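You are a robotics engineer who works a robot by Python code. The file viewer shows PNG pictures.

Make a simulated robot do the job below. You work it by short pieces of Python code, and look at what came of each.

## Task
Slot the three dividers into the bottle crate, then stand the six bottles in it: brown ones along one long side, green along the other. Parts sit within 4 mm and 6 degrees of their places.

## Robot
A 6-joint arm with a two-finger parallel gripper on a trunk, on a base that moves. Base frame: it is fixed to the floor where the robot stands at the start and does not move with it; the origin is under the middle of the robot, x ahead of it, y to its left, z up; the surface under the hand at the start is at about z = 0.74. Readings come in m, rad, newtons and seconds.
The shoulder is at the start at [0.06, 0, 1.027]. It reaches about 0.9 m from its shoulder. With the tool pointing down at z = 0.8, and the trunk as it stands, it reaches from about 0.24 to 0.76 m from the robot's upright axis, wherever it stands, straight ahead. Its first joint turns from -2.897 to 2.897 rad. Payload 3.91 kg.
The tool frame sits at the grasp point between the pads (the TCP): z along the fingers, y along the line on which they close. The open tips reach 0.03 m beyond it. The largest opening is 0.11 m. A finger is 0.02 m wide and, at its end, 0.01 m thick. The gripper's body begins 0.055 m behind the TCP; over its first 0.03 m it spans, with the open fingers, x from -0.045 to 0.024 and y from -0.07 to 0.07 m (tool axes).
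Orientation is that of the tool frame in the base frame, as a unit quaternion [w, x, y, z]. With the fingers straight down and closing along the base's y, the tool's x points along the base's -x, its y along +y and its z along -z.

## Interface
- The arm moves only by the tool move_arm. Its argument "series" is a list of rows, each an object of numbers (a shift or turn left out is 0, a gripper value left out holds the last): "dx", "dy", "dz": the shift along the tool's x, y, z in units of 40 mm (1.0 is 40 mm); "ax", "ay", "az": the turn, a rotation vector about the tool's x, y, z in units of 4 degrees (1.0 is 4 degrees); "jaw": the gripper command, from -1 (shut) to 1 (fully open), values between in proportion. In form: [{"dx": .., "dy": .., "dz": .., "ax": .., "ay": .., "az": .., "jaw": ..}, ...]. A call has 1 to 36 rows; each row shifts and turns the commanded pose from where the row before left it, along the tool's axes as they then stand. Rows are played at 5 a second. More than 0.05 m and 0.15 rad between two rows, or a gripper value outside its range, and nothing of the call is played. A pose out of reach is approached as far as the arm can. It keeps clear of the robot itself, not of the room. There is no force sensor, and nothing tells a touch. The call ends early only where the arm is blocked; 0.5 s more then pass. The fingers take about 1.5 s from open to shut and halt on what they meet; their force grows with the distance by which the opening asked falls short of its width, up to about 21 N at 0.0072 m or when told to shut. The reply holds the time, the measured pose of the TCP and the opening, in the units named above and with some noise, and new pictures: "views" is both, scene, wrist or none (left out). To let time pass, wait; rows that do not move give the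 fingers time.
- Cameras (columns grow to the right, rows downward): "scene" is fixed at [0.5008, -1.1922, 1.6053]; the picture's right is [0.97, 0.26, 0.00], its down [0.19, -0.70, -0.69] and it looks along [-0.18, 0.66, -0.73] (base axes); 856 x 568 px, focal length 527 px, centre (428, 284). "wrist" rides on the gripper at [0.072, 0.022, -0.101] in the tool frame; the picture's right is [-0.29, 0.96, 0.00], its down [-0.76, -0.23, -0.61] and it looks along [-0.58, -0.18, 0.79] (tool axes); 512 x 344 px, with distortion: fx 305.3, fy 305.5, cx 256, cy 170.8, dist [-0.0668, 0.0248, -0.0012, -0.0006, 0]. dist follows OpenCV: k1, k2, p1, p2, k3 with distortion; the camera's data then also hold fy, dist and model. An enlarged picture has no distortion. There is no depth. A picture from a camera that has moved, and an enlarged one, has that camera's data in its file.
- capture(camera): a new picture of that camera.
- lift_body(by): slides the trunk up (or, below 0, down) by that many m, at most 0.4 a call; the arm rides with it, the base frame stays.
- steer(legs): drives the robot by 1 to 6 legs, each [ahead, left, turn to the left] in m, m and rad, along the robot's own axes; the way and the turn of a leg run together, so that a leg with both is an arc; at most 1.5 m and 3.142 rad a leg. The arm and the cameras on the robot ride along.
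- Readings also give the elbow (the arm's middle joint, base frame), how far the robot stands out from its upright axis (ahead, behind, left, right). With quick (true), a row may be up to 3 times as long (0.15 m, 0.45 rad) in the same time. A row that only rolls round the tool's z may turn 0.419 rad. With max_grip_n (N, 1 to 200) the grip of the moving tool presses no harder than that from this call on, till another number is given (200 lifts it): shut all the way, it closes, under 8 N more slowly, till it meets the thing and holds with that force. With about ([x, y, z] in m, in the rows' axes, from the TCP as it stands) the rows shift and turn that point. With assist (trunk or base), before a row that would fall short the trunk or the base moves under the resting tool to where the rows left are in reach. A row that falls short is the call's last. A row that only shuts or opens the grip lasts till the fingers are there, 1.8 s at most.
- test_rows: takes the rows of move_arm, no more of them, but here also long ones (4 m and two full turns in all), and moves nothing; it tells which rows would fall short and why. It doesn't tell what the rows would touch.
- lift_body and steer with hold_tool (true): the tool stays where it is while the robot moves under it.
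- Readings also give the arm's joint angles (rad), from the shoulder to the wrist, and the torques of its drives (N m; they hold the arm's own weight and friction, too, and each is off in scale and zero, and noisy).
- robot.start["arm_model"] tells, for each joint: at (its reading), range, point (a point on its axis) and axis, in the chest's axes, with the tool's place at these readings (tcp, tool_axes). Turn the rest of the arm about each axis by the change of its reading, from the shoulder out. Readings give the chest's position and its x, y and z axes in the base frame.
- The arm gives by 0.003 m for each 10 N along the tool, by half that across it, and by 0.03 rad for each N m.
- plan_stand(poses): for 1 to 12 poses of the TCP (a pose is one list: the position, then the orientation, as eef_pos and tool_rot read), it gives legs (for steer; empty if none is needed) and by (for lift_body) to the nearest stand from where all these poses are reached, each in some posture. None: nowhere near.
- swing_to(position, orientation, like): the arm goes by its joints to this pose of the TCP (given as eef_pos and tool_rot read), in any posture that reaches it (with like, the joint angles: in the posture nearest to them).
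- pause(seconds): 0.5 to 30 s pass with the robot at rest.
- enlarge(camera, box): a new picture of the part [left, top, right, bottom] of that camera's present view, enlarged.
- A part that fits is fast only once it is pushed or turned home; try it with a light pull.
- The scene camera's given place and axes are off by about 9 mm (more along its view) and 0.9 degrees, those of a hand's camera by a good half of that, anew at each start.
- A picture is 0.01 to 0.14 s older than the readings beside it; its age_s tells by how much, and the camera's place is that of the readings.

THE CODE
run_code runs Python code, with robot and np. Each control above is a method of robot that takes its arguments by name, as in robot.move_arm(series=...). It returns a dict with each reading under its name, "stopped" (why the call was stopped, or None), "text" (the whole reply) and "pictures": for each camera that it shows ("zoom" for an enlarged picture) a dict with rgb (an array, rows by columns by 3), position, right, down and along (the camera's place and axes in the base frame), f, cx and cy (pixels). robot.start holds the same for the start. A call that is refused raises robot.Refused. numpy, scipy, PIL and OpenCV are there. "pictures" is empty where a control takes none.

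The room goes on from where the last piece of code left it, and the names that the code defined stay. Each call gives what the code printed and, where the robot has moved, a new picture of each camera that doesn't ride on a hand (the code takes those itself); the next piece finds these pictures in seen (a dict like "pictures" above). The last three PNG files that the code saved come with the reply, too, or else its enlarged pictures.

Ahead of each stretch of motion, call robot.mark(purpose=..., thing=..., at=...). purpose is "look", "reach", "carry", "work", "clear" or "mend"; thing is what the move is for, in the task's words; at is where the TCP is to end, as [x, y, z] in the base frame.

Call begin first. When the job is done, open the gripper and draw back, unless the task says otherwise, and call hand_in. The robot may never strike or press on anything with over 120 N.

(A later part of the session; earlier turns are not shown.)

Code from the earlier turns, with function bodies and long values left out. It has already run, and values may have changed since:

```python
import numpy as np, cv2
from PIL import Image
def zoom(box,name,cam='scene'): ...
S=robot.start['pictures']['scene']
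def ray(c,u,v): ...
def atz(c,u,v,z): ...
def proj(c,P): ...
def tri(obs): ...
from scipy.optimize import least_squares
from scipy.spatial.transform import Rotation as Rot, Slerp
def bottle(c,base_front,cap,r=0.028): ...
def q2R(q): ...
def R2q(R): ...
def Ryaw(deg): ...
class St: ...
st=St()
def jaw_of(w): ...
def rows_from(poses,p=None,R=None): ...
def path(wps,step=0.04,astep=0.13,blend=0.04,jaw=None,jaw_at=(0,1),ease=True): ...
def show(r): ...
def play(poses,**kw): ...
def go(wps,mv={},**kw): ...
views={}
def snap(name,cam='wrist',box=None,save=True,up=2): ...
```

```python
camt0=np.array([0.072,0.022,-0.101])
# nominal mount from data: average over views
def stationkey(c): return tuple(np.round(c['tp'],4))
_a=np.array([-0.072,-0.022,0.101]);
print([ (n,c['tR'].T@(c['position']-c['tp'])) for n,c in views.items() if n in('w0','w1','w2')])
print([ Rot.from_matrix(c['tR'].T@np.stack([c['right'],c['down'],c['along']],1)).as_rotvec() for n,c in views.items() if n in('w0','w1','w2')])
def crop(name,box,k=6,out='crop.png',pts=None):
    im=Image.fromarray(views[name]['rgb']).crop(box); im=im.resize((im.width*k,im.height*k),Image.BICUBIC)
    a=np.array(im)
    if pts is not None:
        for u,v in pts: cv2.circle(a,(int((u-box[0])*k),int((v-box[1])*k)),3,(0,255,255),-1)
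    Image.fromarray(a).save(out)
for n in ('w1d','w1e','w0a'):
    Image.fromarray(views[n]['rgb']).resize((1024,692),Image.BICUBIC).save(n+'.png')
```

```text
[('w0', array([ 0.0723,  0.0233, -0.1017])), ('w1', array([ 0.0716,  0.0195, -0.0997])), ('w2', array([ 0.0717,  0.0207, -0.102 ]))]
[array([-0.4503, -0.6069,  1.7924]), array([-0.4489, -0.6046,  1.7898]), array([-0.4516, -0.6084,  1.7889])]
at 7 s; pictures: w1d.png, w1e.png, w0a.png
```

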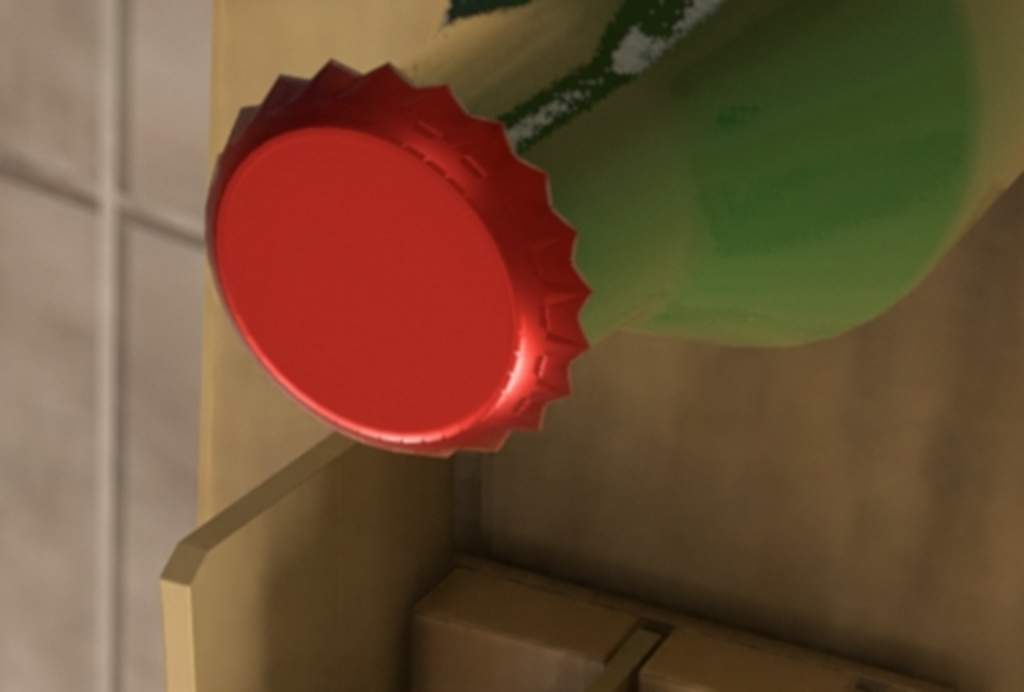

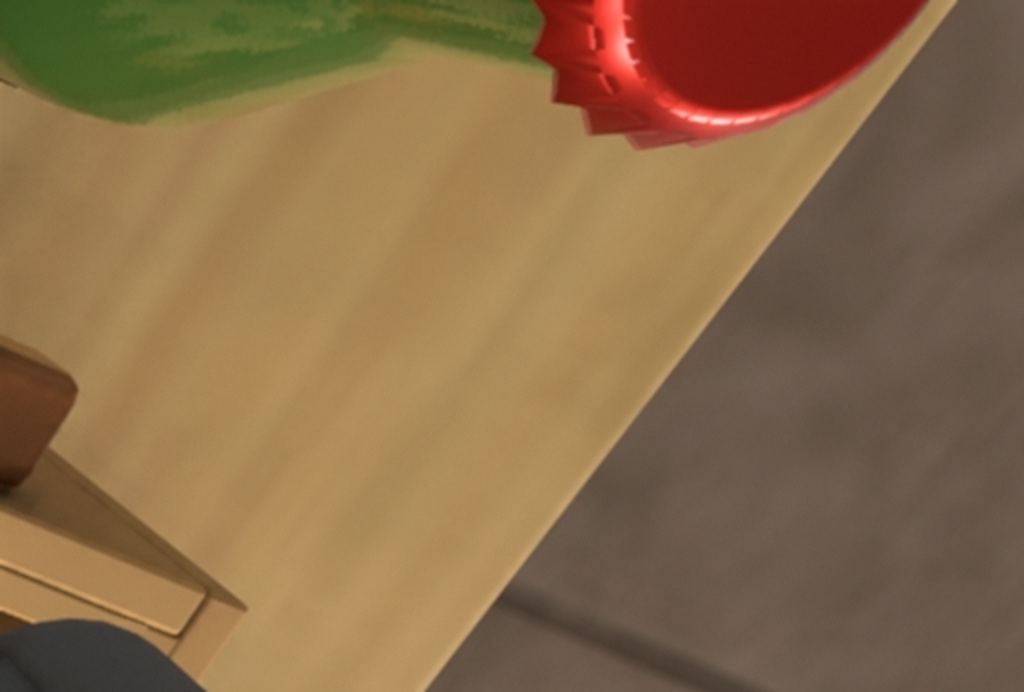

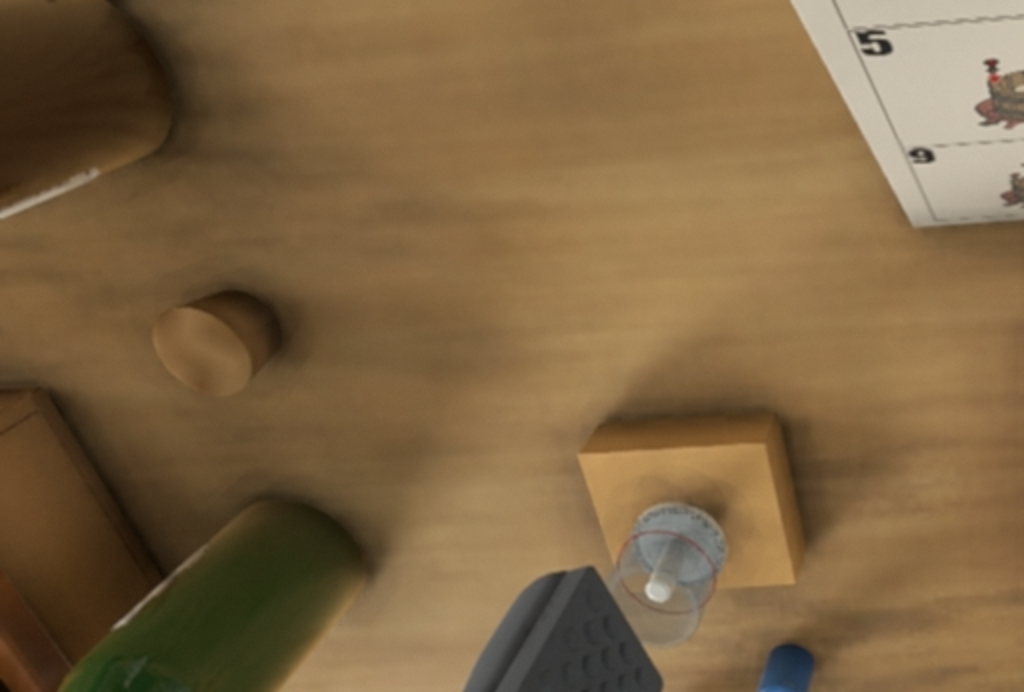

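```python
for n,c in views.items():
    if c['cam']=='wrist': print(n,c['position'],c['right'],c['along'],c['f'],c['cx'],c['cy'],c['age_s'])
r=robot.capture(camera='wrist'); print({k:v for k,v in r.items() if k!='pictures'}); print(r['pictures']['wrist']['position'])
print(st.last['text'])
```

```text
w0 [0.3403 0.2251 1.2226] [ 0.2907  0.9569 -0.0009] [ 0.5821 -0.1776 -0.7935] 305.3 256.0 170.8 0.105
fa [0.3403 0.2251 1.2226] [ 0.2907  0.9569 -0.0009] [ 0.5821 -0.1776 -0.7935] 1275.2 662.5 260.6 0.105
fb [0.3403 0.2251 1.2226] [ 0.2907  0.9569 -0.0009] [ 0.5821 -0.1776 -0.7935] 1225.9 -421.6 506.1 0.105
w0a [0.3403 0.2251 1.2226] [ 0.2907  0.9569 -0.0009] [ 0.5821 -0.1776 -0.7935] 585.8 511.7 341.6 0.105
w0b [0.3403 0.2251 1.2226] [ 0.2907  0.9569 -0.0009] [ 0.5821 -0.1776 -0.7935] 597.2 255.7 282.4 0.105
w0c [0.3403 0.2251 1.2226] [ 0.2907  0.9569 -0.0009] [ 0.5821 -0.1776 -0.7935] 590.3 110.1 342.5 0.105
w1 [ 0.3786 -0.1856  1.1916] [ 0.992   0.1261 -0.0042] [ 0.073  -0.6013 -0.7957] 305.3 256.0 170.8 0.109
w1a [ 0.3786 -0.1856  1.1916] [ 0.992   0.1261 -0.0042] [ 0.073  -0.6013 -0.7957] 834.2 18.1 481.7 0.109
w1b [ 0.3786 -0.1856  1.1916] [ 0.992   0.1261 -0.0042] [ 0.073  -0.6013 -0.7957] 856.3 115.3 216.1 0.109
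w1c [ 0.3786 -0.1856  1.1916] [ 0.992   0.1261 -0.0042] [ 0.073  -0.6013 -0.7957] 837.6 583.3 371.0 0.109
w1d [ 0.3786 -0.1856  1.1916] [ 0.992   0.1261 -0.0042] [ 0.073  -0.6013 -0.7957] 1241.6 782.2 717.0 0.109
w1e [ 0.3786 -0.1856  1.1916] [ 0.992   0.1261 -0.0042] [ 0.073  -0.6013 -0.7957] 1209.0 -548.5 707.6 0.109
w2 [ 0.2326 -0.3631  1.0189] [ 0.895  -0.4462  0.0009] [-0.2708 -0.5447 -0.7937] 305.3 256.0 170.8 0.089
w2a [ 0.2326 -0.3631  1.0189] [ 0.895  -0.4462  0.0009] [-0.2708 -0.5447 -0.7937] 691.8 199.1 397.2 0.089
w2b [ 0.2326 -0.3631  1.0189] [ 0.895  -0.4462  0.0009] [-0.2708 -0.5447 -0.7937] 733.3 159.5 209.9 0.089
{'stopped': None, 'text': 'taken', 'taken': ''}
[ 0.2326 -0.3631  1.0189]
time: 6.7
eef_pos: [0.2003, -0.4302, 0.9168]
tool_rot: [0.0, 0.764, 0.645, 0.001]
opening: 0.0324
joint angles: [1.257, 0.639, 0.0, 1.531, 0.0, 0.972, 0.483]
joint torques: [0.07, -11.31, -1.11, -7.26, 0.13, -0.01, 0.02]
elbow: [0.1182, -0.1853, 1.3373]
joints allow a turn about the tool's z of: [2.443, -3.491]
trunk travel left (down, up): [-0.467, 0.123]
robot x, y, heading: [0.0024, -0.0042, -0.002]
stands out: [0.296, 0.296, 0.296, 0.485]
chest position: [0.0008, -0.0004, 1.0263]
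chest axes: [[1.0, 0.0, 0.0], [0.0, 1.0, 0.0006], [0.0, -0.0006, 1.0]]
at 7 s; pictures: none, as the robot has not moved
```

```python
camR0=Rot.from_rotvec(np.mean([Rot.from_matrix(views[n]['tR'].T@np.stack([views[n][k] for k in('right','down','along')],1)).as_rotvec() for n in('w0','w1','w2')],0)).as_matrix()
def orth(M):
    u,_,v=np.linalg.svd(M); return u@v
def cR(c): return orth(np.stack([c['right'],c['down'],c['along']],1))
stations={}
def add_station(k,wname):
    c=views[wname]; Rc=cR(c)@camR0.T; R=orth(Rc+c['tR'])
    p=(c['tp']+c['position']-R@camt0)/2
    stations[k]=(p,R)
    for i,a in enumerate('xyz'):
        par(f'st{k}_{a}',0,0.0006); par(f'st{k}_r{a}',0,0.0015)
P0={};PS={}
def par(n,v,s): P0[n]=v; PS[n]=s
for a in 'xyz':
    par('w_'+a,0,0.005); par('w_r'+a,0,0.008); par('s_'+a,0,0.009); par('s_r'+a,0,0.012)
for k,n in ((0,'w0'),(1,'w1'),(2,'w2')): add_station(k,n)
vst={}
for n in views:
    if n in('fa','fb') or n.startswith('w0'): vst[n]=0
    elif n[:2] in('w1','s1'): vst[n]=1
    elif n[:2] in('w2','s2'): vst[n]=2
def v3(X,pre): return np.array([X[pre+'x'],X[pre+'y'],X[pre+'z']])
def rv(v): return cv2.Rodrigues(np.asarray(v,float))[0]
def tool(X,k):
    p,R=stations[k]; return p+v3(X,f'st{k}_'), rv(v3(X,f'st{k}_r'))@R
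SR=cR(S)
def campose(X,n):
    c=views[n]
    if c['cam']=='scene': return S['position']+v3(X,'s_'), rv(v3(X,'s_r'))@SR
    p,R=tool(X,vst[n]); return p+R@(camt0+v3(X,'w_')), R@rv(v3(X,'w_r'))@camR0
def cal(X,n):
    c=dict(views[n]); p,R=campose(X,n); c['position']=p; c['right'],c['down'],c['along']=R.T; return c
def pj(c,p,R,P):
    x=(P-p)@R; a,b=x[0]/x[2],x[1]/x[2]
    if c.get('dist') is not None:
        k1,k2,p1,p2,_=c['dist']; r2=a*a+b*b; f=1+k1*r2+k2*r2*r2
        a,b=a*f+2*p1*a*b+p2*(r2+2*a*a), b*f+p1*(r2+2*b*b)+2*p2*a*b
    return np.array([c['cx']+c['f']*a,c['cy']+c.get('fy',c['f'])*b])
OBS=[]
def ob(n,u,v,fn,sig=1.0,lab=''):
    k=2 if (views[n]['cam']=='wrist' and n not in('fa','fb')) else 1
    OBS.append((n,np.array([u/k,v/k]),fn,sig,lab))
def loc(X,pre,a,b,z):
    t=X[pre+'yaw']; return np.array([X[pre+'x']+a*np.cos(t)-b*np.sin(t),X[pre+'y']+a*np.sin(t)+b*np.cos(t),z])
# crate
for n,v in dict(c_x=.487,c_y=-.369,c_yaw=-.225,c_top=.85,c_a=.077,c_b=.11,c_w=.007,c_l=.005,c_m=.0055,c_g=.033,tz=.74).items(): par(n,v,0.05 if n!='tz' else 0.005)
def cOut(sx,sy,top=True): return lambda X:loc(X,'c_',sx*X['c_a'],sy*X['c_b'],X['c_top'] if top else X['tz'])
def cIn(sx,sy): return lambda X:loc(X,'c_',sx*(X['c_a']-X['c_w']-X['c_l']),sy*(X['c_b']-X['c_w']-X['c_l']),X['c_top'])
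def cEndG(sy,sx,inner): return lambda X:loc(X,'c_',sx*X['c_m'],sy*(X['c_b']-X['c_w']-inner*X['c_l']),X['c_top'])
def cSideG(sx,sy,e,inner): return lambda X:loc(X,'c_',sx*(X['c_a']-X['c_w']-inner*X['c_l']),sy*X['c_g']+e*X['c_m'],X['c_top'])
ob('zc',309,57,cOut(-1,1),lab='A');ob('zc',567,139,cOut(1,1),lab='B');ob('zc',433,403,cOut(1,-1),lab='C');ob('zc',147,296,cOut(-1,-1),2,'D');ob('zc',402,541,cOut(1,-1,False),1.5,'Cb')
ob('zb',443,367,cOut(-1,1),lab='A');ob('zb',717,452,cOut(1,1),lab='B')
ob('w1a',250,116,cOut(-1,1),lab='A');ob('w1a',962,406,cOut(1,1),lab='B');ob('w1b',636,633,cOut(1,-1),lab='C');ob('w1b',87,483,cOut(-1,-1),lab='D');ob('w1a',211,20,cOut(-1,1,False),1.5,'Ab')
ob('w1e',246,608,cOut(1,1),lab='B')
ob('w1a',286,205,cIn(-1,1),lab='Ai');ob('w1b',148,461,cIn(-1,-1),lab='Di');ob('w1b',620,596,cIn(1,-1),lab='Ci');ob('zc',419,380,cIn(1,-1),lab='Ci')
ob('w1a',583,294,cEndG(1,-1,0),lab='g');ob('w1a',571,316,cEndG(1,-1,1),lab='g');ob('w1a',634,315,cEndG(1,1,0),lab='g');ob('w1a',623,338,cEndG(1,1,1),lab='g')
ob('w1b',363,539,cEndG(-1,-1,0),lab='g');ob('w1b',402,549,cEndG(-1,1,0),lab='g');ob('w1b',407,537,cEndG(-1,1,1),lab='g')
ob('w1a',138,491,cSideG(-1,1,1,0),lab='sg');ob('w1a',160,496,cSideG(-1,1,1,1),lab='sg');ob('w1a',118,538,cSideG(-1,1,-1,0),lab='sg');ob('w1a',140,544,cSideG(-1,1,-1,1),lab='sg')
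ob('w1b',223,220,cSideG(-1,-1,1,0),lab='sg');ob('w1b',243,225,cSideG(-1,-1,1,1),lab='sg');ob('w1b',206,260,cSideG(-1,-1,-1,0),lab='sg');ob('w1b',226,266,cSideG(-1,-1,-1,1),lab='sg')
ob('w1b',941,160,cSideG(1,1,1,0),lab='sg');ob('w1b',912,203,cSideG(1,1,-1,0),lab='sg');ob('w1b',777,397,cSideG(1,-1,1,0),lab='sg');ob('w1b',754,431,cSideG(1,-1,-1,0),lab='sg')
# dividers
for n,v in dict(L_x=.2,L_y=-.432,L_yaw=-.165,M_x=.2375,M_y=-.437,M_yaw=-.165,N_x=.275,N_y=-.444,N_yaw=-.165,d_top=.85,d_t=.002,L_h=.1,M_h=.066,L_m=.006).items(): par(n,v,0.05)
def dL(sx,k): # k: 3 end, 2 outer slot edge, 1 inner slot edge (signed)
    return lambda X:loc(X,'L_',sx*X['d_t'],np.sign(k)*{3:X['L_h'],2:X['c_g']+X['L_m'],1:X['c_g']-X['L_m']}[abs(k)],X['d_top'])
def dS(pre,sx,sy): return lambda X:loc(X,pre,sx*X['d_t'],sy*X['M_h'],X['d_top'])
for n,k,a,b in [('w2a',2,(172,163),(206,150)),('w2a',1,(213,266),(244,256)),('w2a',-1,(364,657),(391,652)),('w2b',-1,(283,274),(310,268)),('w2b',-2,(312,344),(339,336)),('w2b',-3,(428,641),(452,637)),
  ('w1c',3,(221,163),(241,167)),('w1d',3,(161,579),(191,585)),('w1c',2,(235,428),(254,430)),('w1c',1,(238,469),(256,473)),('w1c',-1,(249,664),(267,667)),
  ('zr',3,(399,40),(409,42)),('zr',2,(331,129),(342,132)),('zr',1,(320,147),(329,150)),('zr',-1,(252,236),(263,239)),('zr',-2,(239,255),(249,258)),('zr',-3,(160,361),(171,364))]:
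    ob(n,*a,dL(-1,k),lab=f'L{k}');ob(n,*b,dL(1,k),lab=f'L{k}')
for n,pre,sy,a,b in [('w1c','M_',1,(408,362),(429,365)),('zr','M_',1,(447,115),(458,117)),('zr','M_',-1,(293,331),(304,334)),('w1c','N_',1,(584,407),(603,410)),('zr','N_',1,(533,141),(544,143)),('zr','N_',-1,(385,372),(396,375)),('w2b','N_',-1,(895,364),(920,360))]:
    ob(n,*a,dS(pre,-1,sy),1.5,pre);ob(n,*b,dS(pre,1,sy),1.5,pre)
# fingers and screws
par('f_e',0.0005,0.001);par('f_w',0.0095,0.001);par('f_z',0.03,0.001)
def fing(n,sx,sy):
    def f(X):
        p,R=tool(X,vst[n]); return p+R@np.array([sx*X['f_w'],sy*(views[n]['open']/2+X['f_e']),X['f_z']])
    return f
for n,u,v,sx,sy,s in [('w2a',233,564,1,-1,1),('w2a',566,474,1,1,1),('w2b',143,175,1,-1,1),('w2b',497,80,1,1,1),('w2b',211,338,-1,-1,2),('fa',192,132,1,-1,2),('fa',270,260,-1,-1,2),('fb',97,124,1,1,2),('w1a',739,446,1,1,1.5),('w1c',549,574,1,-1,1.5),
   ('s2h',270,380,-1,-1,1.5),('s2h',297,347,1,-1,2),('s2h',360,411,-1,1,1.5),('s1g',239,527,-1,-1,2),('s1g',514,506,-1,1,2)]:
    ob(n,u,v,fing(n,sx,sy),s,'fing')
for n,v in dict(k_a=.052,k_b=.028,k_c=.018,k_z=-.062).items(): par(n,v,0.02)
def screw(n,sx,key,sy):
    def f(X):
        p,R=tool(X,vst[n]); return p+R@np.array([sx*X['k_c'],sy*X[key],X['k_z']])
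    return f
for n,u,v,key,sy in [('s1g',294,317,'k_a',-1),('s1g',350,313,'k_b',-1),('s1g',484,305,'k_b',1),('s1g',538,301,'k_a',1),('s2h',152,159,'k_a',-1),('s2h',348,220,'k_b',1),('s2h',407,238,'k_a',1)]:
    ob(n,u,v,screw(n,-1,key,sy),1,'screw')
def free(name,guess,obs,sig=1.5):
    for a,g in zip('xyz',guess): par(name+'_'+a,g,0.1)
    for n,u,v in obs: ob(n,u,v,lambda X,name=name:v3(X,name+'_'),sig,name)
free('G1',[.3,-.25,.965],[('w1d',366,280),('zb',208,158)])
free('cork',[.43,-.14,.77],[('w0a',202,350),('zc',322,57),('zb',459,365)])
free('blk',[.6,.04,.76],[('w0a',795,583),('fa',413,151),('zb',756,246)])
free('redc',[.69,-.06,.75],[('zc',730,74),('w0',341,374)])
free('sign',[.46,.2,.745],[('w0a',915,226),('zb',574,164)],2)
def resid(X):
    cp={}; out=[]
    for n,uv,fn,s,lab in OBS:
        if n not in cp: cp[n]=campose(X,n)
        out.append((pj(views[n],*cp[n],fn(X))-uv)/s)
    return np.array(out)
X={}
def solve(verbose=2.0):
    global X,COV
    keys=list(P0); x0=np.array([X.get(k,P0[k]) for k in keys]); m=np.array([P0[k] for k in keys]); s=np.array([PS[k] for k in keys])
    def f(x): return np.r_[resid(dict(zip(keys,x))).ravel(),(x-m)/s]
    r=least_squares(f,x0,x_scale=np.minimum(s,0.003),loss='soft_l1',f_scale=2.0,max_nfev=30)
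    X=dict(zip(keys,r.x)); COV=dict(zip(keys,np.sqrt(np.diag(np.linalg.inv(r.jac.T@r.jac)))))
    e=resid(X); print('rms',np.sqrt((e**2).mean()),'n',len(e))
    for o,ee in zip(OBS,e):
        if np.abs(ee).max()>verbose: print('  ',o[0],o[4],o[1],np.round(ee*o[3],1))
def rep(*pre): print('; '.join(f'{k} {X[k]:.4f}±{COV[k]*1000:.1f}' for k in X if k.startswith(pre)))
solve(); rep('w_');rep('s_');rep('c_','tz');rep('L_','M_','N_','d_');rep('f_','k_');rep('st');rep('G1')
```

```text
rms 0.8006305527086834 n 118
   zr N_ [385. 372.] [ 0.4 -8.8]
   zr N_ [396. 375.] [-0.7 -8.6]
w_x -0.0032±0.4; w_rx 0.0069±2.0; w_y -0.0035±0.3; w_ry -0.0028±2.3; w_z 0.0066±1.0; w_rz -0.0068±1.7
s_x -0.0096±2.2; s_rx 0.0045±2.1; s_y -0.0041±2.4; s_ry -0.0044±1.5; s_z -0.0008±2.7; s_rz 0.0089±2.0
c_x 0.4734±0.6; c_y -0.3714±0.7; c_yaw -0.2131±2.0; c_top 0.8536±1.2; c_a 0.0771±0.2; c_b 0.1111±0.3; c_w 0.0064±0.2; c_l 0.0049±0.2; c_m 0.0056±0.1; c_g 0.0340±0.1; tz 0.7443±1.8
L_x 0.1851±0.6; L_y -0.4291±0.6; L_yaw -0.1478±2.2; M_x 0.2225±0.6; M_y -0.4348±0.7; M_yaw -0.1490±4.6; N_x 0.2601±0.6; N_y -0.4410±0.7; N_yaw -0.1452±3.9; d_top 0.8455±1.2; d_t 0.0020±0.1; L_h 0.1012±0.3; M_h 0.0675±0.3; L_m 0.0058±0.1
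f_e 0.0009±0.1; f_w 0.0096±0.1; f_z 0.0299±1.0; k_a 0.0458±0.2; k_b 0.0252±0.2; k_c 0.0236±0.6; k_z -0.0638±1.1
st0_x -0.0000±0.6; st0_rx -0.0000±1.5; st0_y 0.0000±0.6; st0_ry 0.0000±1.4; st0_z 0.0000±0.6; st0_rz 0.0001±1.4; st1_x -0.0003±0.5; st1_rx -0.0001±1.4; st1_y 0.0004±0.6; st1_ry 0.0001±1.3; st1_z 0.0003±0.5; st1_rz -0.0008±1.3; st2_x 0.0003±0.5; st2_rx -0.0000±1.4; st2_y -0.0004±0.6; st2_ry 0.0002±1.4; st2_z -0.0004±0.5; st2_rz -0.0002±1.3
G1_x 0.2836±0.6; G1_y -0.2516±0.6; G1_z 0.9658±1.3
at 7 s; pictures: none, as the robot has not moved
```

```python
OBS[:]=[o for o in OBS if not (o[0]=='zr' and o[4]=='N_' and o[1][1]>300)]
solve()
offs=[tool(X,k)[0]-views[n]['cp'] for k,n in((1,'w1'),(2,'w2'))]; print(offs)
print([np.degrees(Rot.from_matrix(tool(X,k)[1]@views[n]['cR'].T).as_rotvec()) for k,n in((1,'w1'),(2,'w2'))])
st.p=st.p+np.mean(offs,0)
yawL=np.degrees(X['L_yaw'])-90
gL=np.array([X['L_x'],X['L_y'],0.840])
robot.mark(purpose='reach',thing='long divider',at=gL.tolist())
pl=path([(gL+[0,0,0.052],Ryaw(yawL)),(gL,None)],step=0.022,blend=0.012,jaw=jaw_of(0.024),jaw_at=(0,0.5))
pl+=[(gL,Ryaw(yawL),None),(gL,Ryaw(yawL),-1.0)]
r=play(pl)
snap('w3');snap('w3a',box=[170,0,390,148]);snap('w3b',box=[190,85,400,226],save=False);snap('s3',cam='scene',box=[330,205,488,310])
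```

```text
rms 0.5771777036296206 n 116
[array([-0.0016,  0.0009,  0.0014]), array([-0.0006,  0.0013,  0.0019])]
[array([0.0882, 0.2696, 0.0646]), array([ 0.0218, -0.0055, -0.1311])]
t 9.0 stop None pos [0.1861, -0.4315, 0.8373] err mm [ 1.1 -2.5 -2.7] rot err deg [ 0.07 -0.09 -0.12] open 0.0037
  q [1.285, 0.785, 0.0, 1.588, 0.0, 0.77, 0.436] tau [-0.15, -11.93, -1.06, -6.32, 0.09, -0.05, 0.07]
at 9 s; pictures: scene, w3.png, w3a.png, s3.png
```

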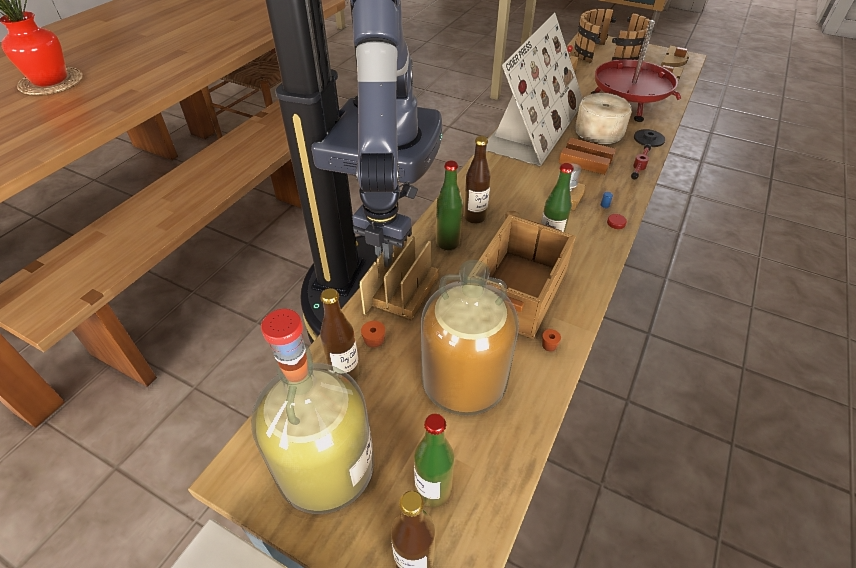

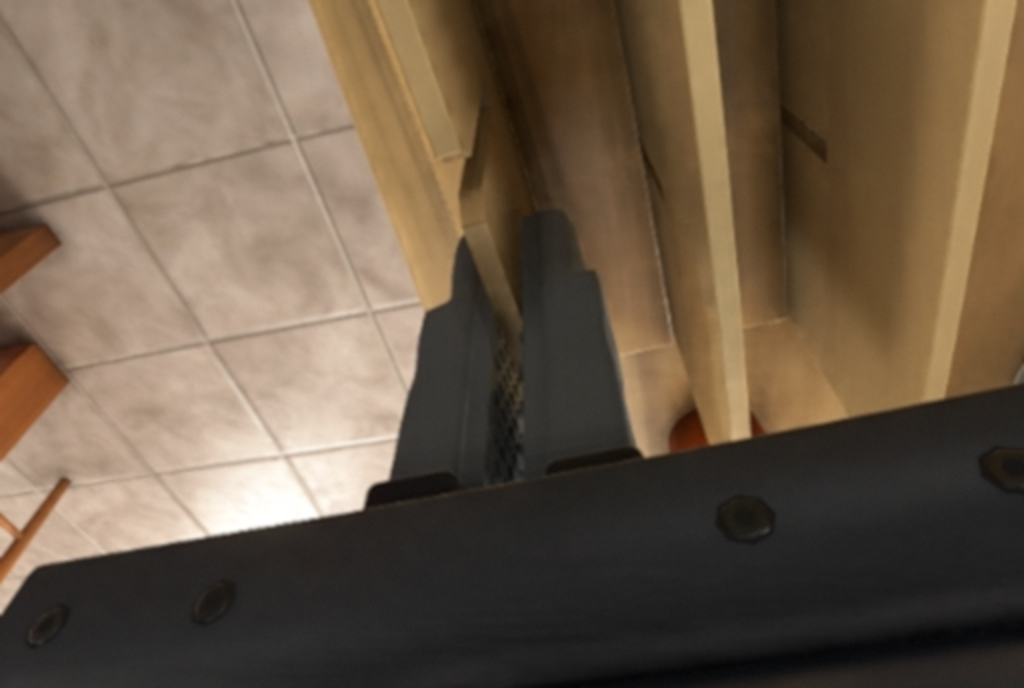

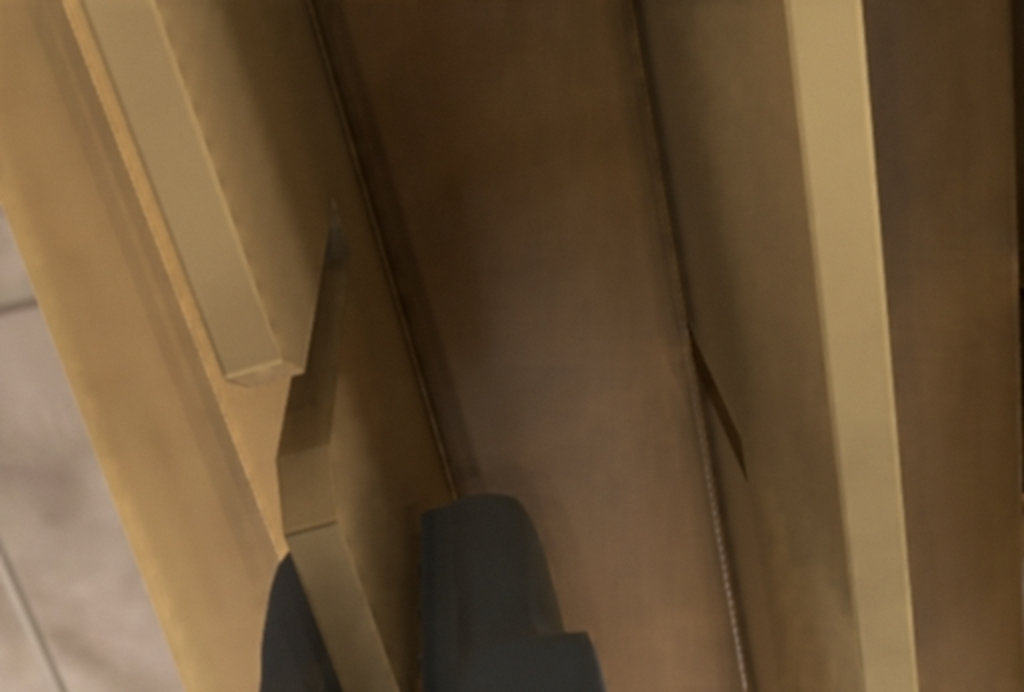

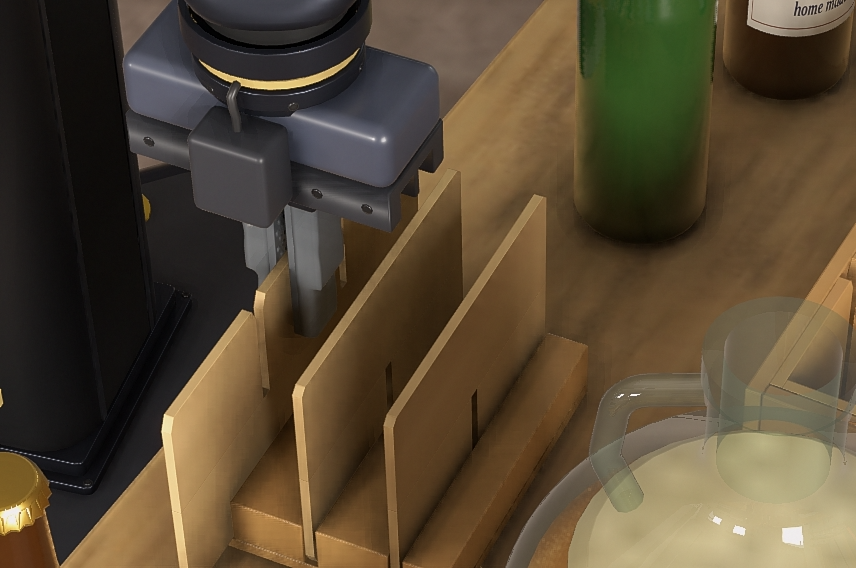

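```python
def est(n):
    c=views[n]; R=orth(cR(c)@camR0.T+c['tR']); return 'eef',np.round((c['tp']-c['cp'])*1000,1),'cam',np.round((c['position']-R@camt0-c['cp'])*1000,1)
print(est('w3'))
yawC=np.degrees(X['c_yaw'])-90
C=np.array([X['c_x'],X['c_y'],0])
robot.mark(purpose='carry',thing='long divider',at=[C[0],C[1],0.844])
pl=path([(gL+[0,0,0.15],None),([0.29,-0.42,0.995],Ryaw(yawL-1.5)),(C+[0,0,0.99],Ryaw(yawC)),(C+[0,0,0.968],None)],step=0.035,blend=0.03)
r=play(pl)
snap('w4');print(est('w4'));snap('s4',cam='scene',box=[440,150,680,309])
```

```text
('eef', array([ 1.1, -2.5, -2.7]), 'cam', array([ 0.1, -1.5, -2.5]))
t 13.3 stop None pos [0.4748, -0.3722, 0.9669] err mm [ 1.6 -0.7 -1.1] rot err deg [ 0.07 -0.09  0.19] open 0.0034
  q [0.733, 0.812, 0.0, 1.056, 0.003, 1.274, 1.045] tau [0.04, -13.74, -1.12, -9.68, 0.14, -0.03, 0.0]
('eef', array([ 1.6, -0.7, -1.1]), 'cam', array([-0.6, -0.2, -0.8]))
at 13 s; pictures: scene, w4.png, s4.png
```

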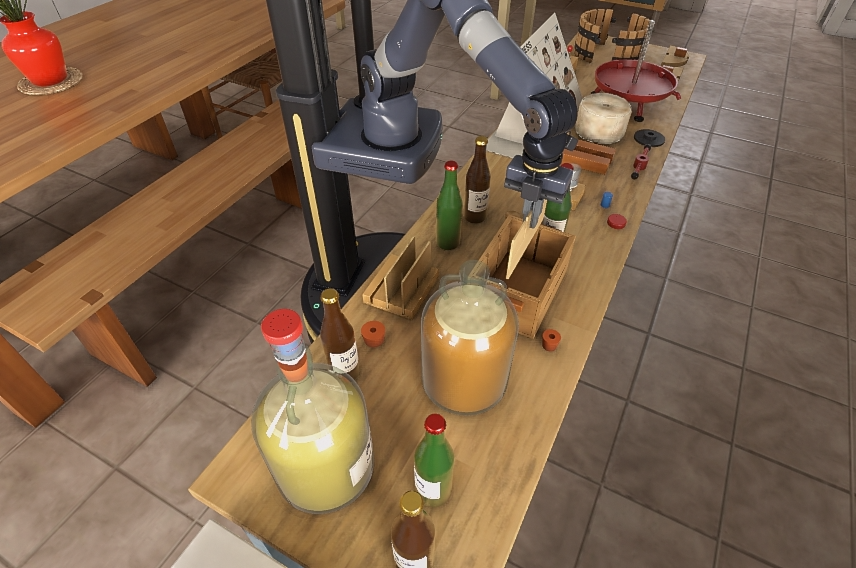

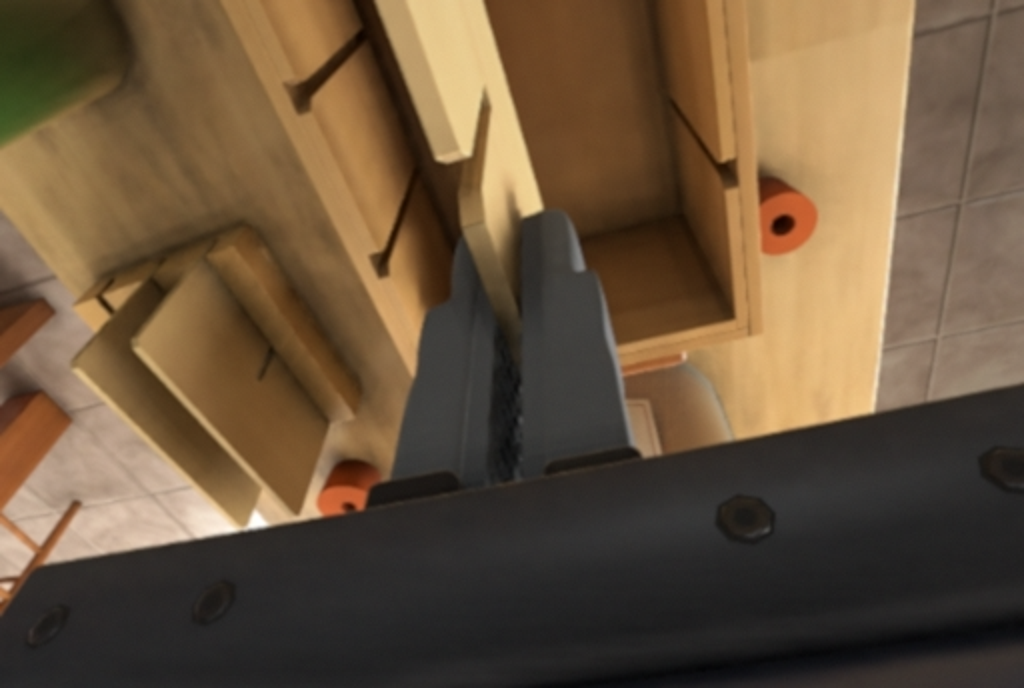

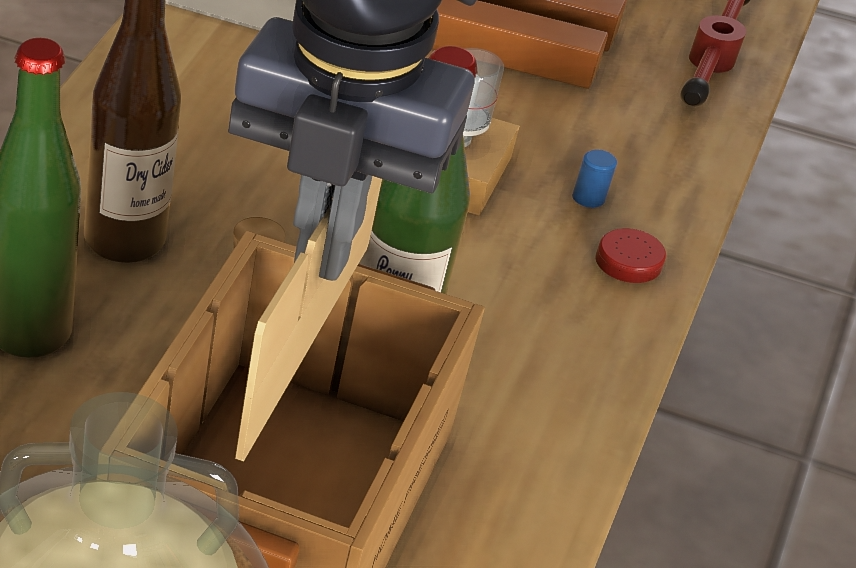

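```python
snap('w4a',box=[110,0,330,148]);snap('w4b',box=[250,50,450,184]);snap('s4a',cam='scene',box=[465,205,607,299+6])
snap('w4c',box=[20,100,220,270],save=False)
```

```text
at 13 s; pictures: w4a.png, w4b.png, s4a.png
```

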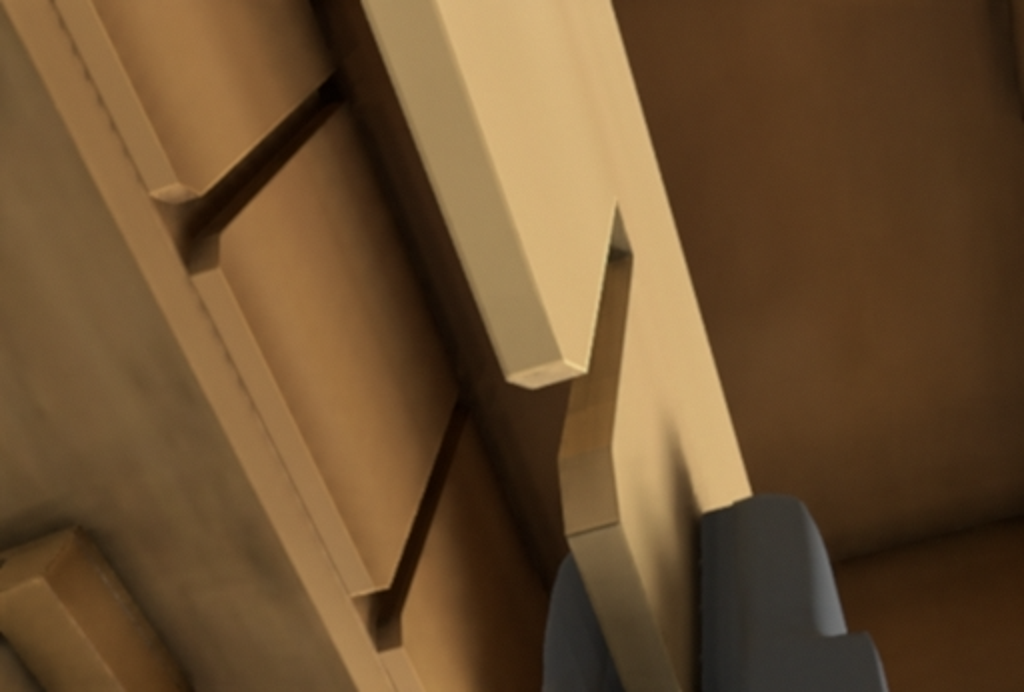

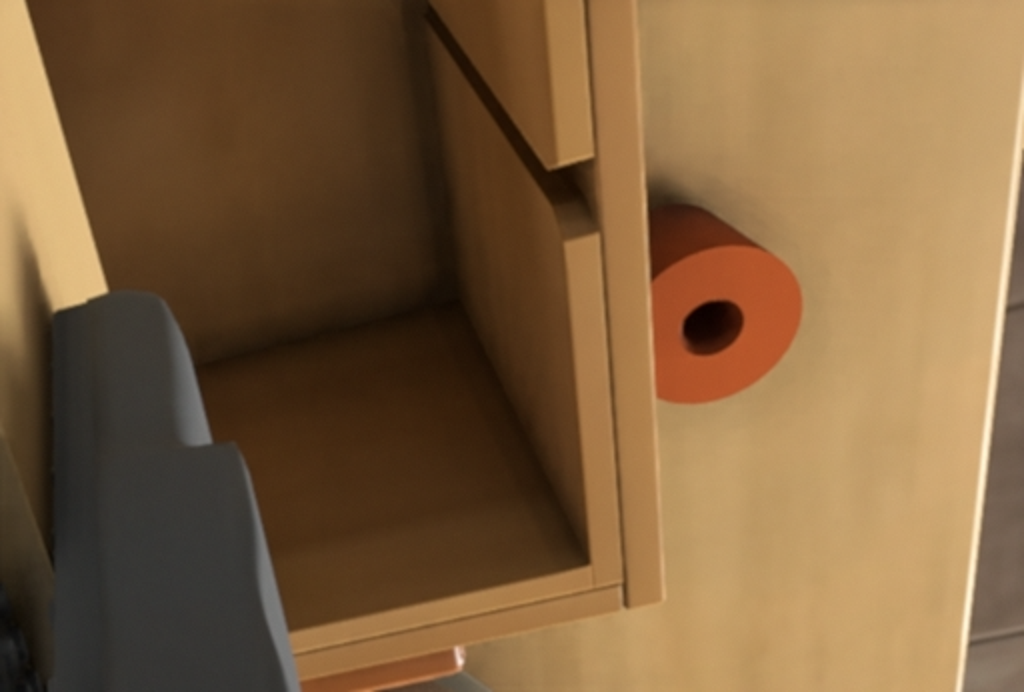

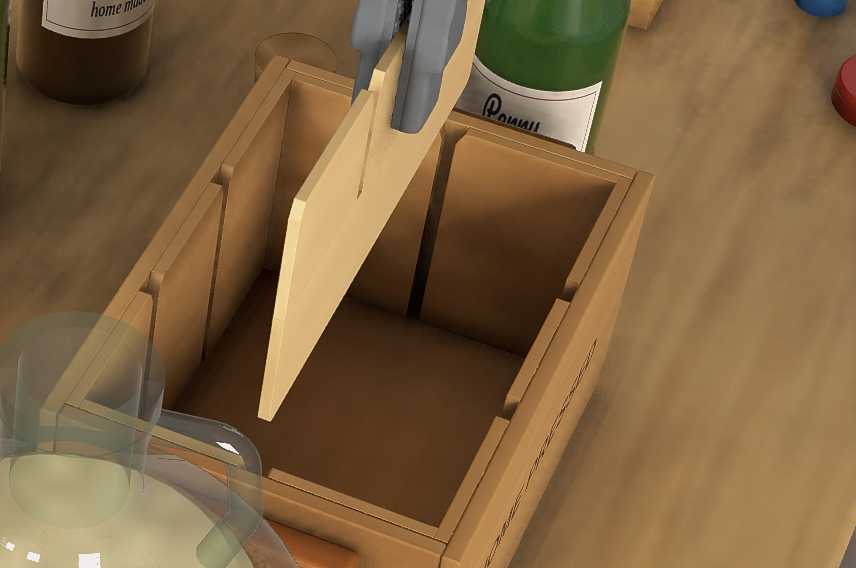

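```python
def new_station(k,wname):
    add_station(k,wname)
    for n in views:
        if n[1:].rstrip('abcdefgh')==str(k): vst[n]=k
    for a in 'xyz': PS[f'st{k}_{a}']=0.0009
for k in (0,1,2):
    for a in 'xyz': PS[f'st{k}_{a}']=0.0009
new_station(3,'w3');new_station(4,'w4')
for n,u,v,key,sy in [('s4',246,124,'k_a',-1),('s4',285,135,'k_b',-1),('s4',378,162,'k_b',1),('s4',417,174,'k_a',1),('s3',149,141,'k_a',-1),('s3',317,193,'k_b',1),('s3',367,209,'k_a',1)]:
    ob(n,u,v,screw(n,-1,key,sy),1,'screw')
for n,u,v,a in [('w4a',150,195,(-1,1,1,0)),('w4a',181,183,(-1,1,1,1)),('w4a',190,275,(-1,1,-1,0)),('w4a',220,266,(-1,1,-1,1)),('w4a',352,596,(-1,-1,1,0)),('w4a',377,591,(-1,-1,1,1)),('w4a',379,652,(-1,-1,-1,0)),('w4a',402,647,(-1,-1,-1,1)),
  ('w4b',594,157,(1,-1,1,0)),('w4b',557,167,(1,-1,1,1)),('w4b',599,231,(1,-1,-1,0)),('w4b',565,240,(1,-1,-1,1)),
  ('s4a',557,298,(1,1,-1,1)),('s4a',571,302,(1,1,-1,0)),('s4a',497,416,(1,-1,-1,1)),('s4a',511,420,(1,-1,-1,0)),('s4a',210,180,(-1,1,-1,0)),('s4a',221,184,(-1,1,-1,1)),('s4a',140,290,(-1,-1,-1,0)),('s4a',152,294,(-1,-1,-1,1))]:
    ob(n,u,v,cSideG(*a),1,'sg')
ob('w4b',664,601,cOut(1,-1),lab='C');ob('w4b',590,565,cIn(1,-1),lab='Ci')
ob('s4a',276,55,cOut(-1,1),lab='A');ob('s4a',654,174,cOut(1,1),lab='B');ob('s4a',438,527,cIn(1,-1),lab='Ci');ob('s4a',615,182,cIn(1,1),lab='Bi');ob('s4a',290,81,cIn(-1,1),lab='Ai')
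ob('s4a',273,468,cEndG(-1,1,1),lab='g');ob('s4a',268,476,cEndG(-1,1,0),lab='g')
for n,v,s in (('h_x',0,.005),('h_y',0,.0005),('h_z',-.008,.005),('h_rx',0,.005),('h_ry',0,.01),('h_rz',0,.005),('d_H',.097,.01),('L_b',.103,.004)): par(n,v,s)
def held(k,pre,fn):
    def f(X):
        p,R=tool(X,k); return p+R@(v3(X,pre)+rv(v3(X,pre+'r'))@np.array(fn(X)))
    return f
def hL(k,sx,e): return held(k,'h_',lambda X:[np.sign(e)*{3:X['L_h'],2:X['c_g']+X['L_m'],1:X['c_g']-X['L_m']}[abs(e)],sx*X['d_t'],0])
for n,k,e,a,b in [('w4a',4,2,(506,378),(564,360)),('w4a',4,1,(566,536),(619,522)),('s4a',4,-1,(373,68),(386,72)),('s4a',4,-2,(361,89),(374,92)),('s4a',4,-3,(294,198),(306,202)),
    ('w3a',3,2,(226,377),(283,359)),('w3a',3,1,(286,535),(337,521)),('s3',3,-1,(255,290),(265,293)),('s3',3,-2,(242,309),(252,312)),('s3',3,-3,(163,415),(174,418))]:
    ob(n,*a,hL(k,-1,e),1,f'h{e}');ob(n,*b,hL(k,1,e),1,f'h{e}')
ob('s4a',258,416,held(4,'h_',lambda X:[-X['L_b'],-X['d_t'],X['d_H']]),1,'hb');ob('s4a',270,421,held(4,'h_',lambda X:[-X['L_b'],X['d_t'],X['d_H']]),1,'hb')
for i,(u,v,s) in enumerate([(612,0,.05),(751,494,-.03)]):
    par(f'u{i}',s,.1); ob('w4a',u,v,held(4,'h_',lambda X,i=i:[X[f'u{i}'],X['d_t'],X['d_H']]),1,'hbe')
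ob('zr',189,538,lambda X:loc(X,'L_',X['d_t'],-X['L_b'],X['d_top']-X['d_H']),1.5,'Lb')
for i,(n,u,v,pre,sx,s) in enumerate([('w3a',786,0,'M_',-1,.04),('w3a',862,0,'M_',1,.04),('w3a',862,690,'M_',-1,0),('w3a',917,690,'M_',1,0),('w2a',486,0,'M_',-1,.05),('w2a',529,0,'M_',1,.05),('w2a',599,460,'M_',-1,0),('w2a',632,453,'M_',1,0),('w2a',873,0,'N_',-1,.05),('w2a',910,0,'N_',1,.05),('w2a',937,690,'N_',-1,0),('w2a',965,690,'N_',1,0)]):
    par(f'v{i}',s,.1); ob(n,u,v,lambda X,i=i,pre=pre,sx=sx:loc(X,pre,sx*X['d_t'],X[f'v{i}'],X['d_top']),1,'edge')
solve(); rep('w_');rep('s_');rep('c_','tz');rep('L_','M_','N_','d_');rep('h_');rep('st4','st3')
def tocrate(P):
    t=X['c_yaw'];d=P-np.array([X['c_x'],X['c_y'],X['c_top']]); return np.array([d[0]*np.cos(t)+d[1]*np.sin(t),-d[0]*np.sin(t)+d[1]*np.cos(t),d[2]])*1000
for s in (-1,1):
    for z in (0,X['d_H']): print(s,z,tocrate(held(4,'h_',lambda X:[s*X['L_b'],0,z])(X)))
print(tool(X,4)[0]-st.p, tool(X,3)[0]-gL)
crop('s4a',(220,280,330,490),4,'crop.png')
```

```text
rms 0.5877542373599464 n 189
   s4a Ai [290.  81.] [ 1.5 -2. ]
w_x -0.0030±0.3; w_rx 0.0089±1.5; w_y -0.0032±0.2; w_ry -0.0037±2.0; w_z 0.0066±1.0; w_rz -0.0073±1.5
s_x -0.0086±1.8; s_rx 0.0049±1.6; s_y -0.0074±2.2; s_ry -0.0038±1.1; s_z 0.0003±2.3; s_rz 0.0090±1.7
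c_x 0.4738±0.6; c_y -0.3722±0.6; c_yaw -0.2117±1.6; c_top 0.8529±1.1; c_a 0.0773±0.2; c_b 0.1115±0.3; c_w 0.0064±0.1; c_l 0.0049±0.1; c_m 0.0057±0.1; c_g 0.0341±0.1; tz 0.7435±1.7
L_x 0.1848±0.6; L_y -0.4302±0.7; L_yaw -0.1479±2.0; M_x 0.2223±0.5; M_y -0.4359±0.7; M_yaw -0.1486±2.6; N_x 0.2600±0.5; N_y -0.4416±0.7; N_yaw -0.1493±2.9; d_top 0.8453±1.1; d_t 0.0020±0.0; L_h 0.1014±0.3; M_h 0.0674±0.3; L_m 0.0059±0.0; d_H 0.0973±1.0; L_b 0.1035±0.9
h_x 0.0003±0.2; h_y -0.0001±0.1; h_z -0.0073±1.0; h_rx -0.0046±2.5; h_ry -0.0006±4.4; h_rz -0.0010±2.3
st3_x 0.0001±0.6; st3_rx 0.0001±1.5; st3_y 0.0013±0.7; st3_ry 0.0003±1.4; st3_z 0.0002±0.6; st3_rz 0.0003±1.4; st4_x 0.0000±0.6; st4_rx -0.0001±1.4; st4_y -0.0001±0.6; st4_ry -0.0005±1.1; st4_z 0.0000±0.5; st4_rz 0.0001±1.2
-1 0 [   0.0063 -103.1111  121.3701]
-1 0.09729605143224779 [   0.5429 -102.9399   24.0757]
1 0 [ -0.5276 103.9879 121.7317]
1 0.09729605143224779 [  0.009  104.1591  24.4372]
[ 0.0005 -0.0005 -0.0009] [ 0.0007 -0.0007 -0.0024]
at 13 s; pictures: crop.png
```

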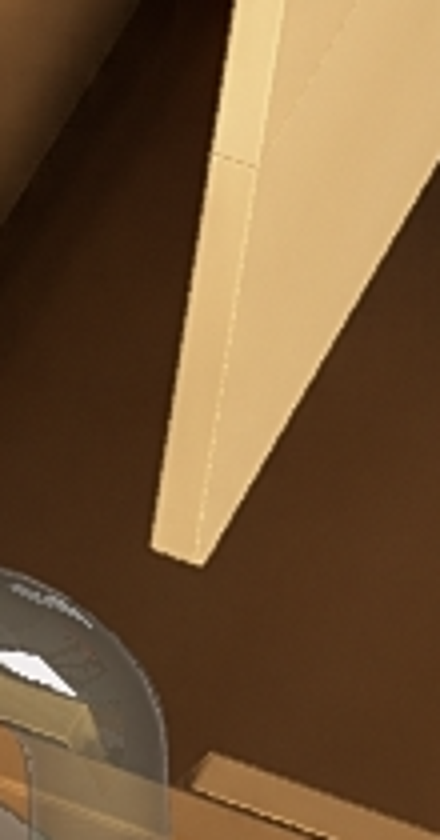

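```python
def cvec(a,b,z=0):
    t=X['c_yaw']; return np.array([a*np.cos(t)-b*np.sin(t),a*np.sin(t)+b*np.cos(t),z])
r=go([(st.p+cvec(-0.0003,-0.0006,-0.021),None)],step=0.012)
snap('w5a',box=[110,0,330,148]);print(est('w5a'));snap('w5b',box=[250,50,450,184]);snap('s5a',cam='scene',box=[465,205,607,305])
```

```text
t 14.9 stop None pos [0.4736, -0.3736, 0.9467] err mm [ 0.8 -1.6 -0.3] rot err deg [ 0.07 -0.09  0.19] open 0.0034
  q [0.735, 0.836, 0.0, 1.079, 0.003, 1.225, 1.044] tau [-0.2, -14.4, -1.13, -8.94, 0.11, -0.11, 0.05]
('eef', array([ 0.8, -1.6, -0.3]), 'cam', array([-0.2, -2.5, -0.2]))
at 15 s; pictures: scene, w5a.png, w5b.png, s5a.png
```

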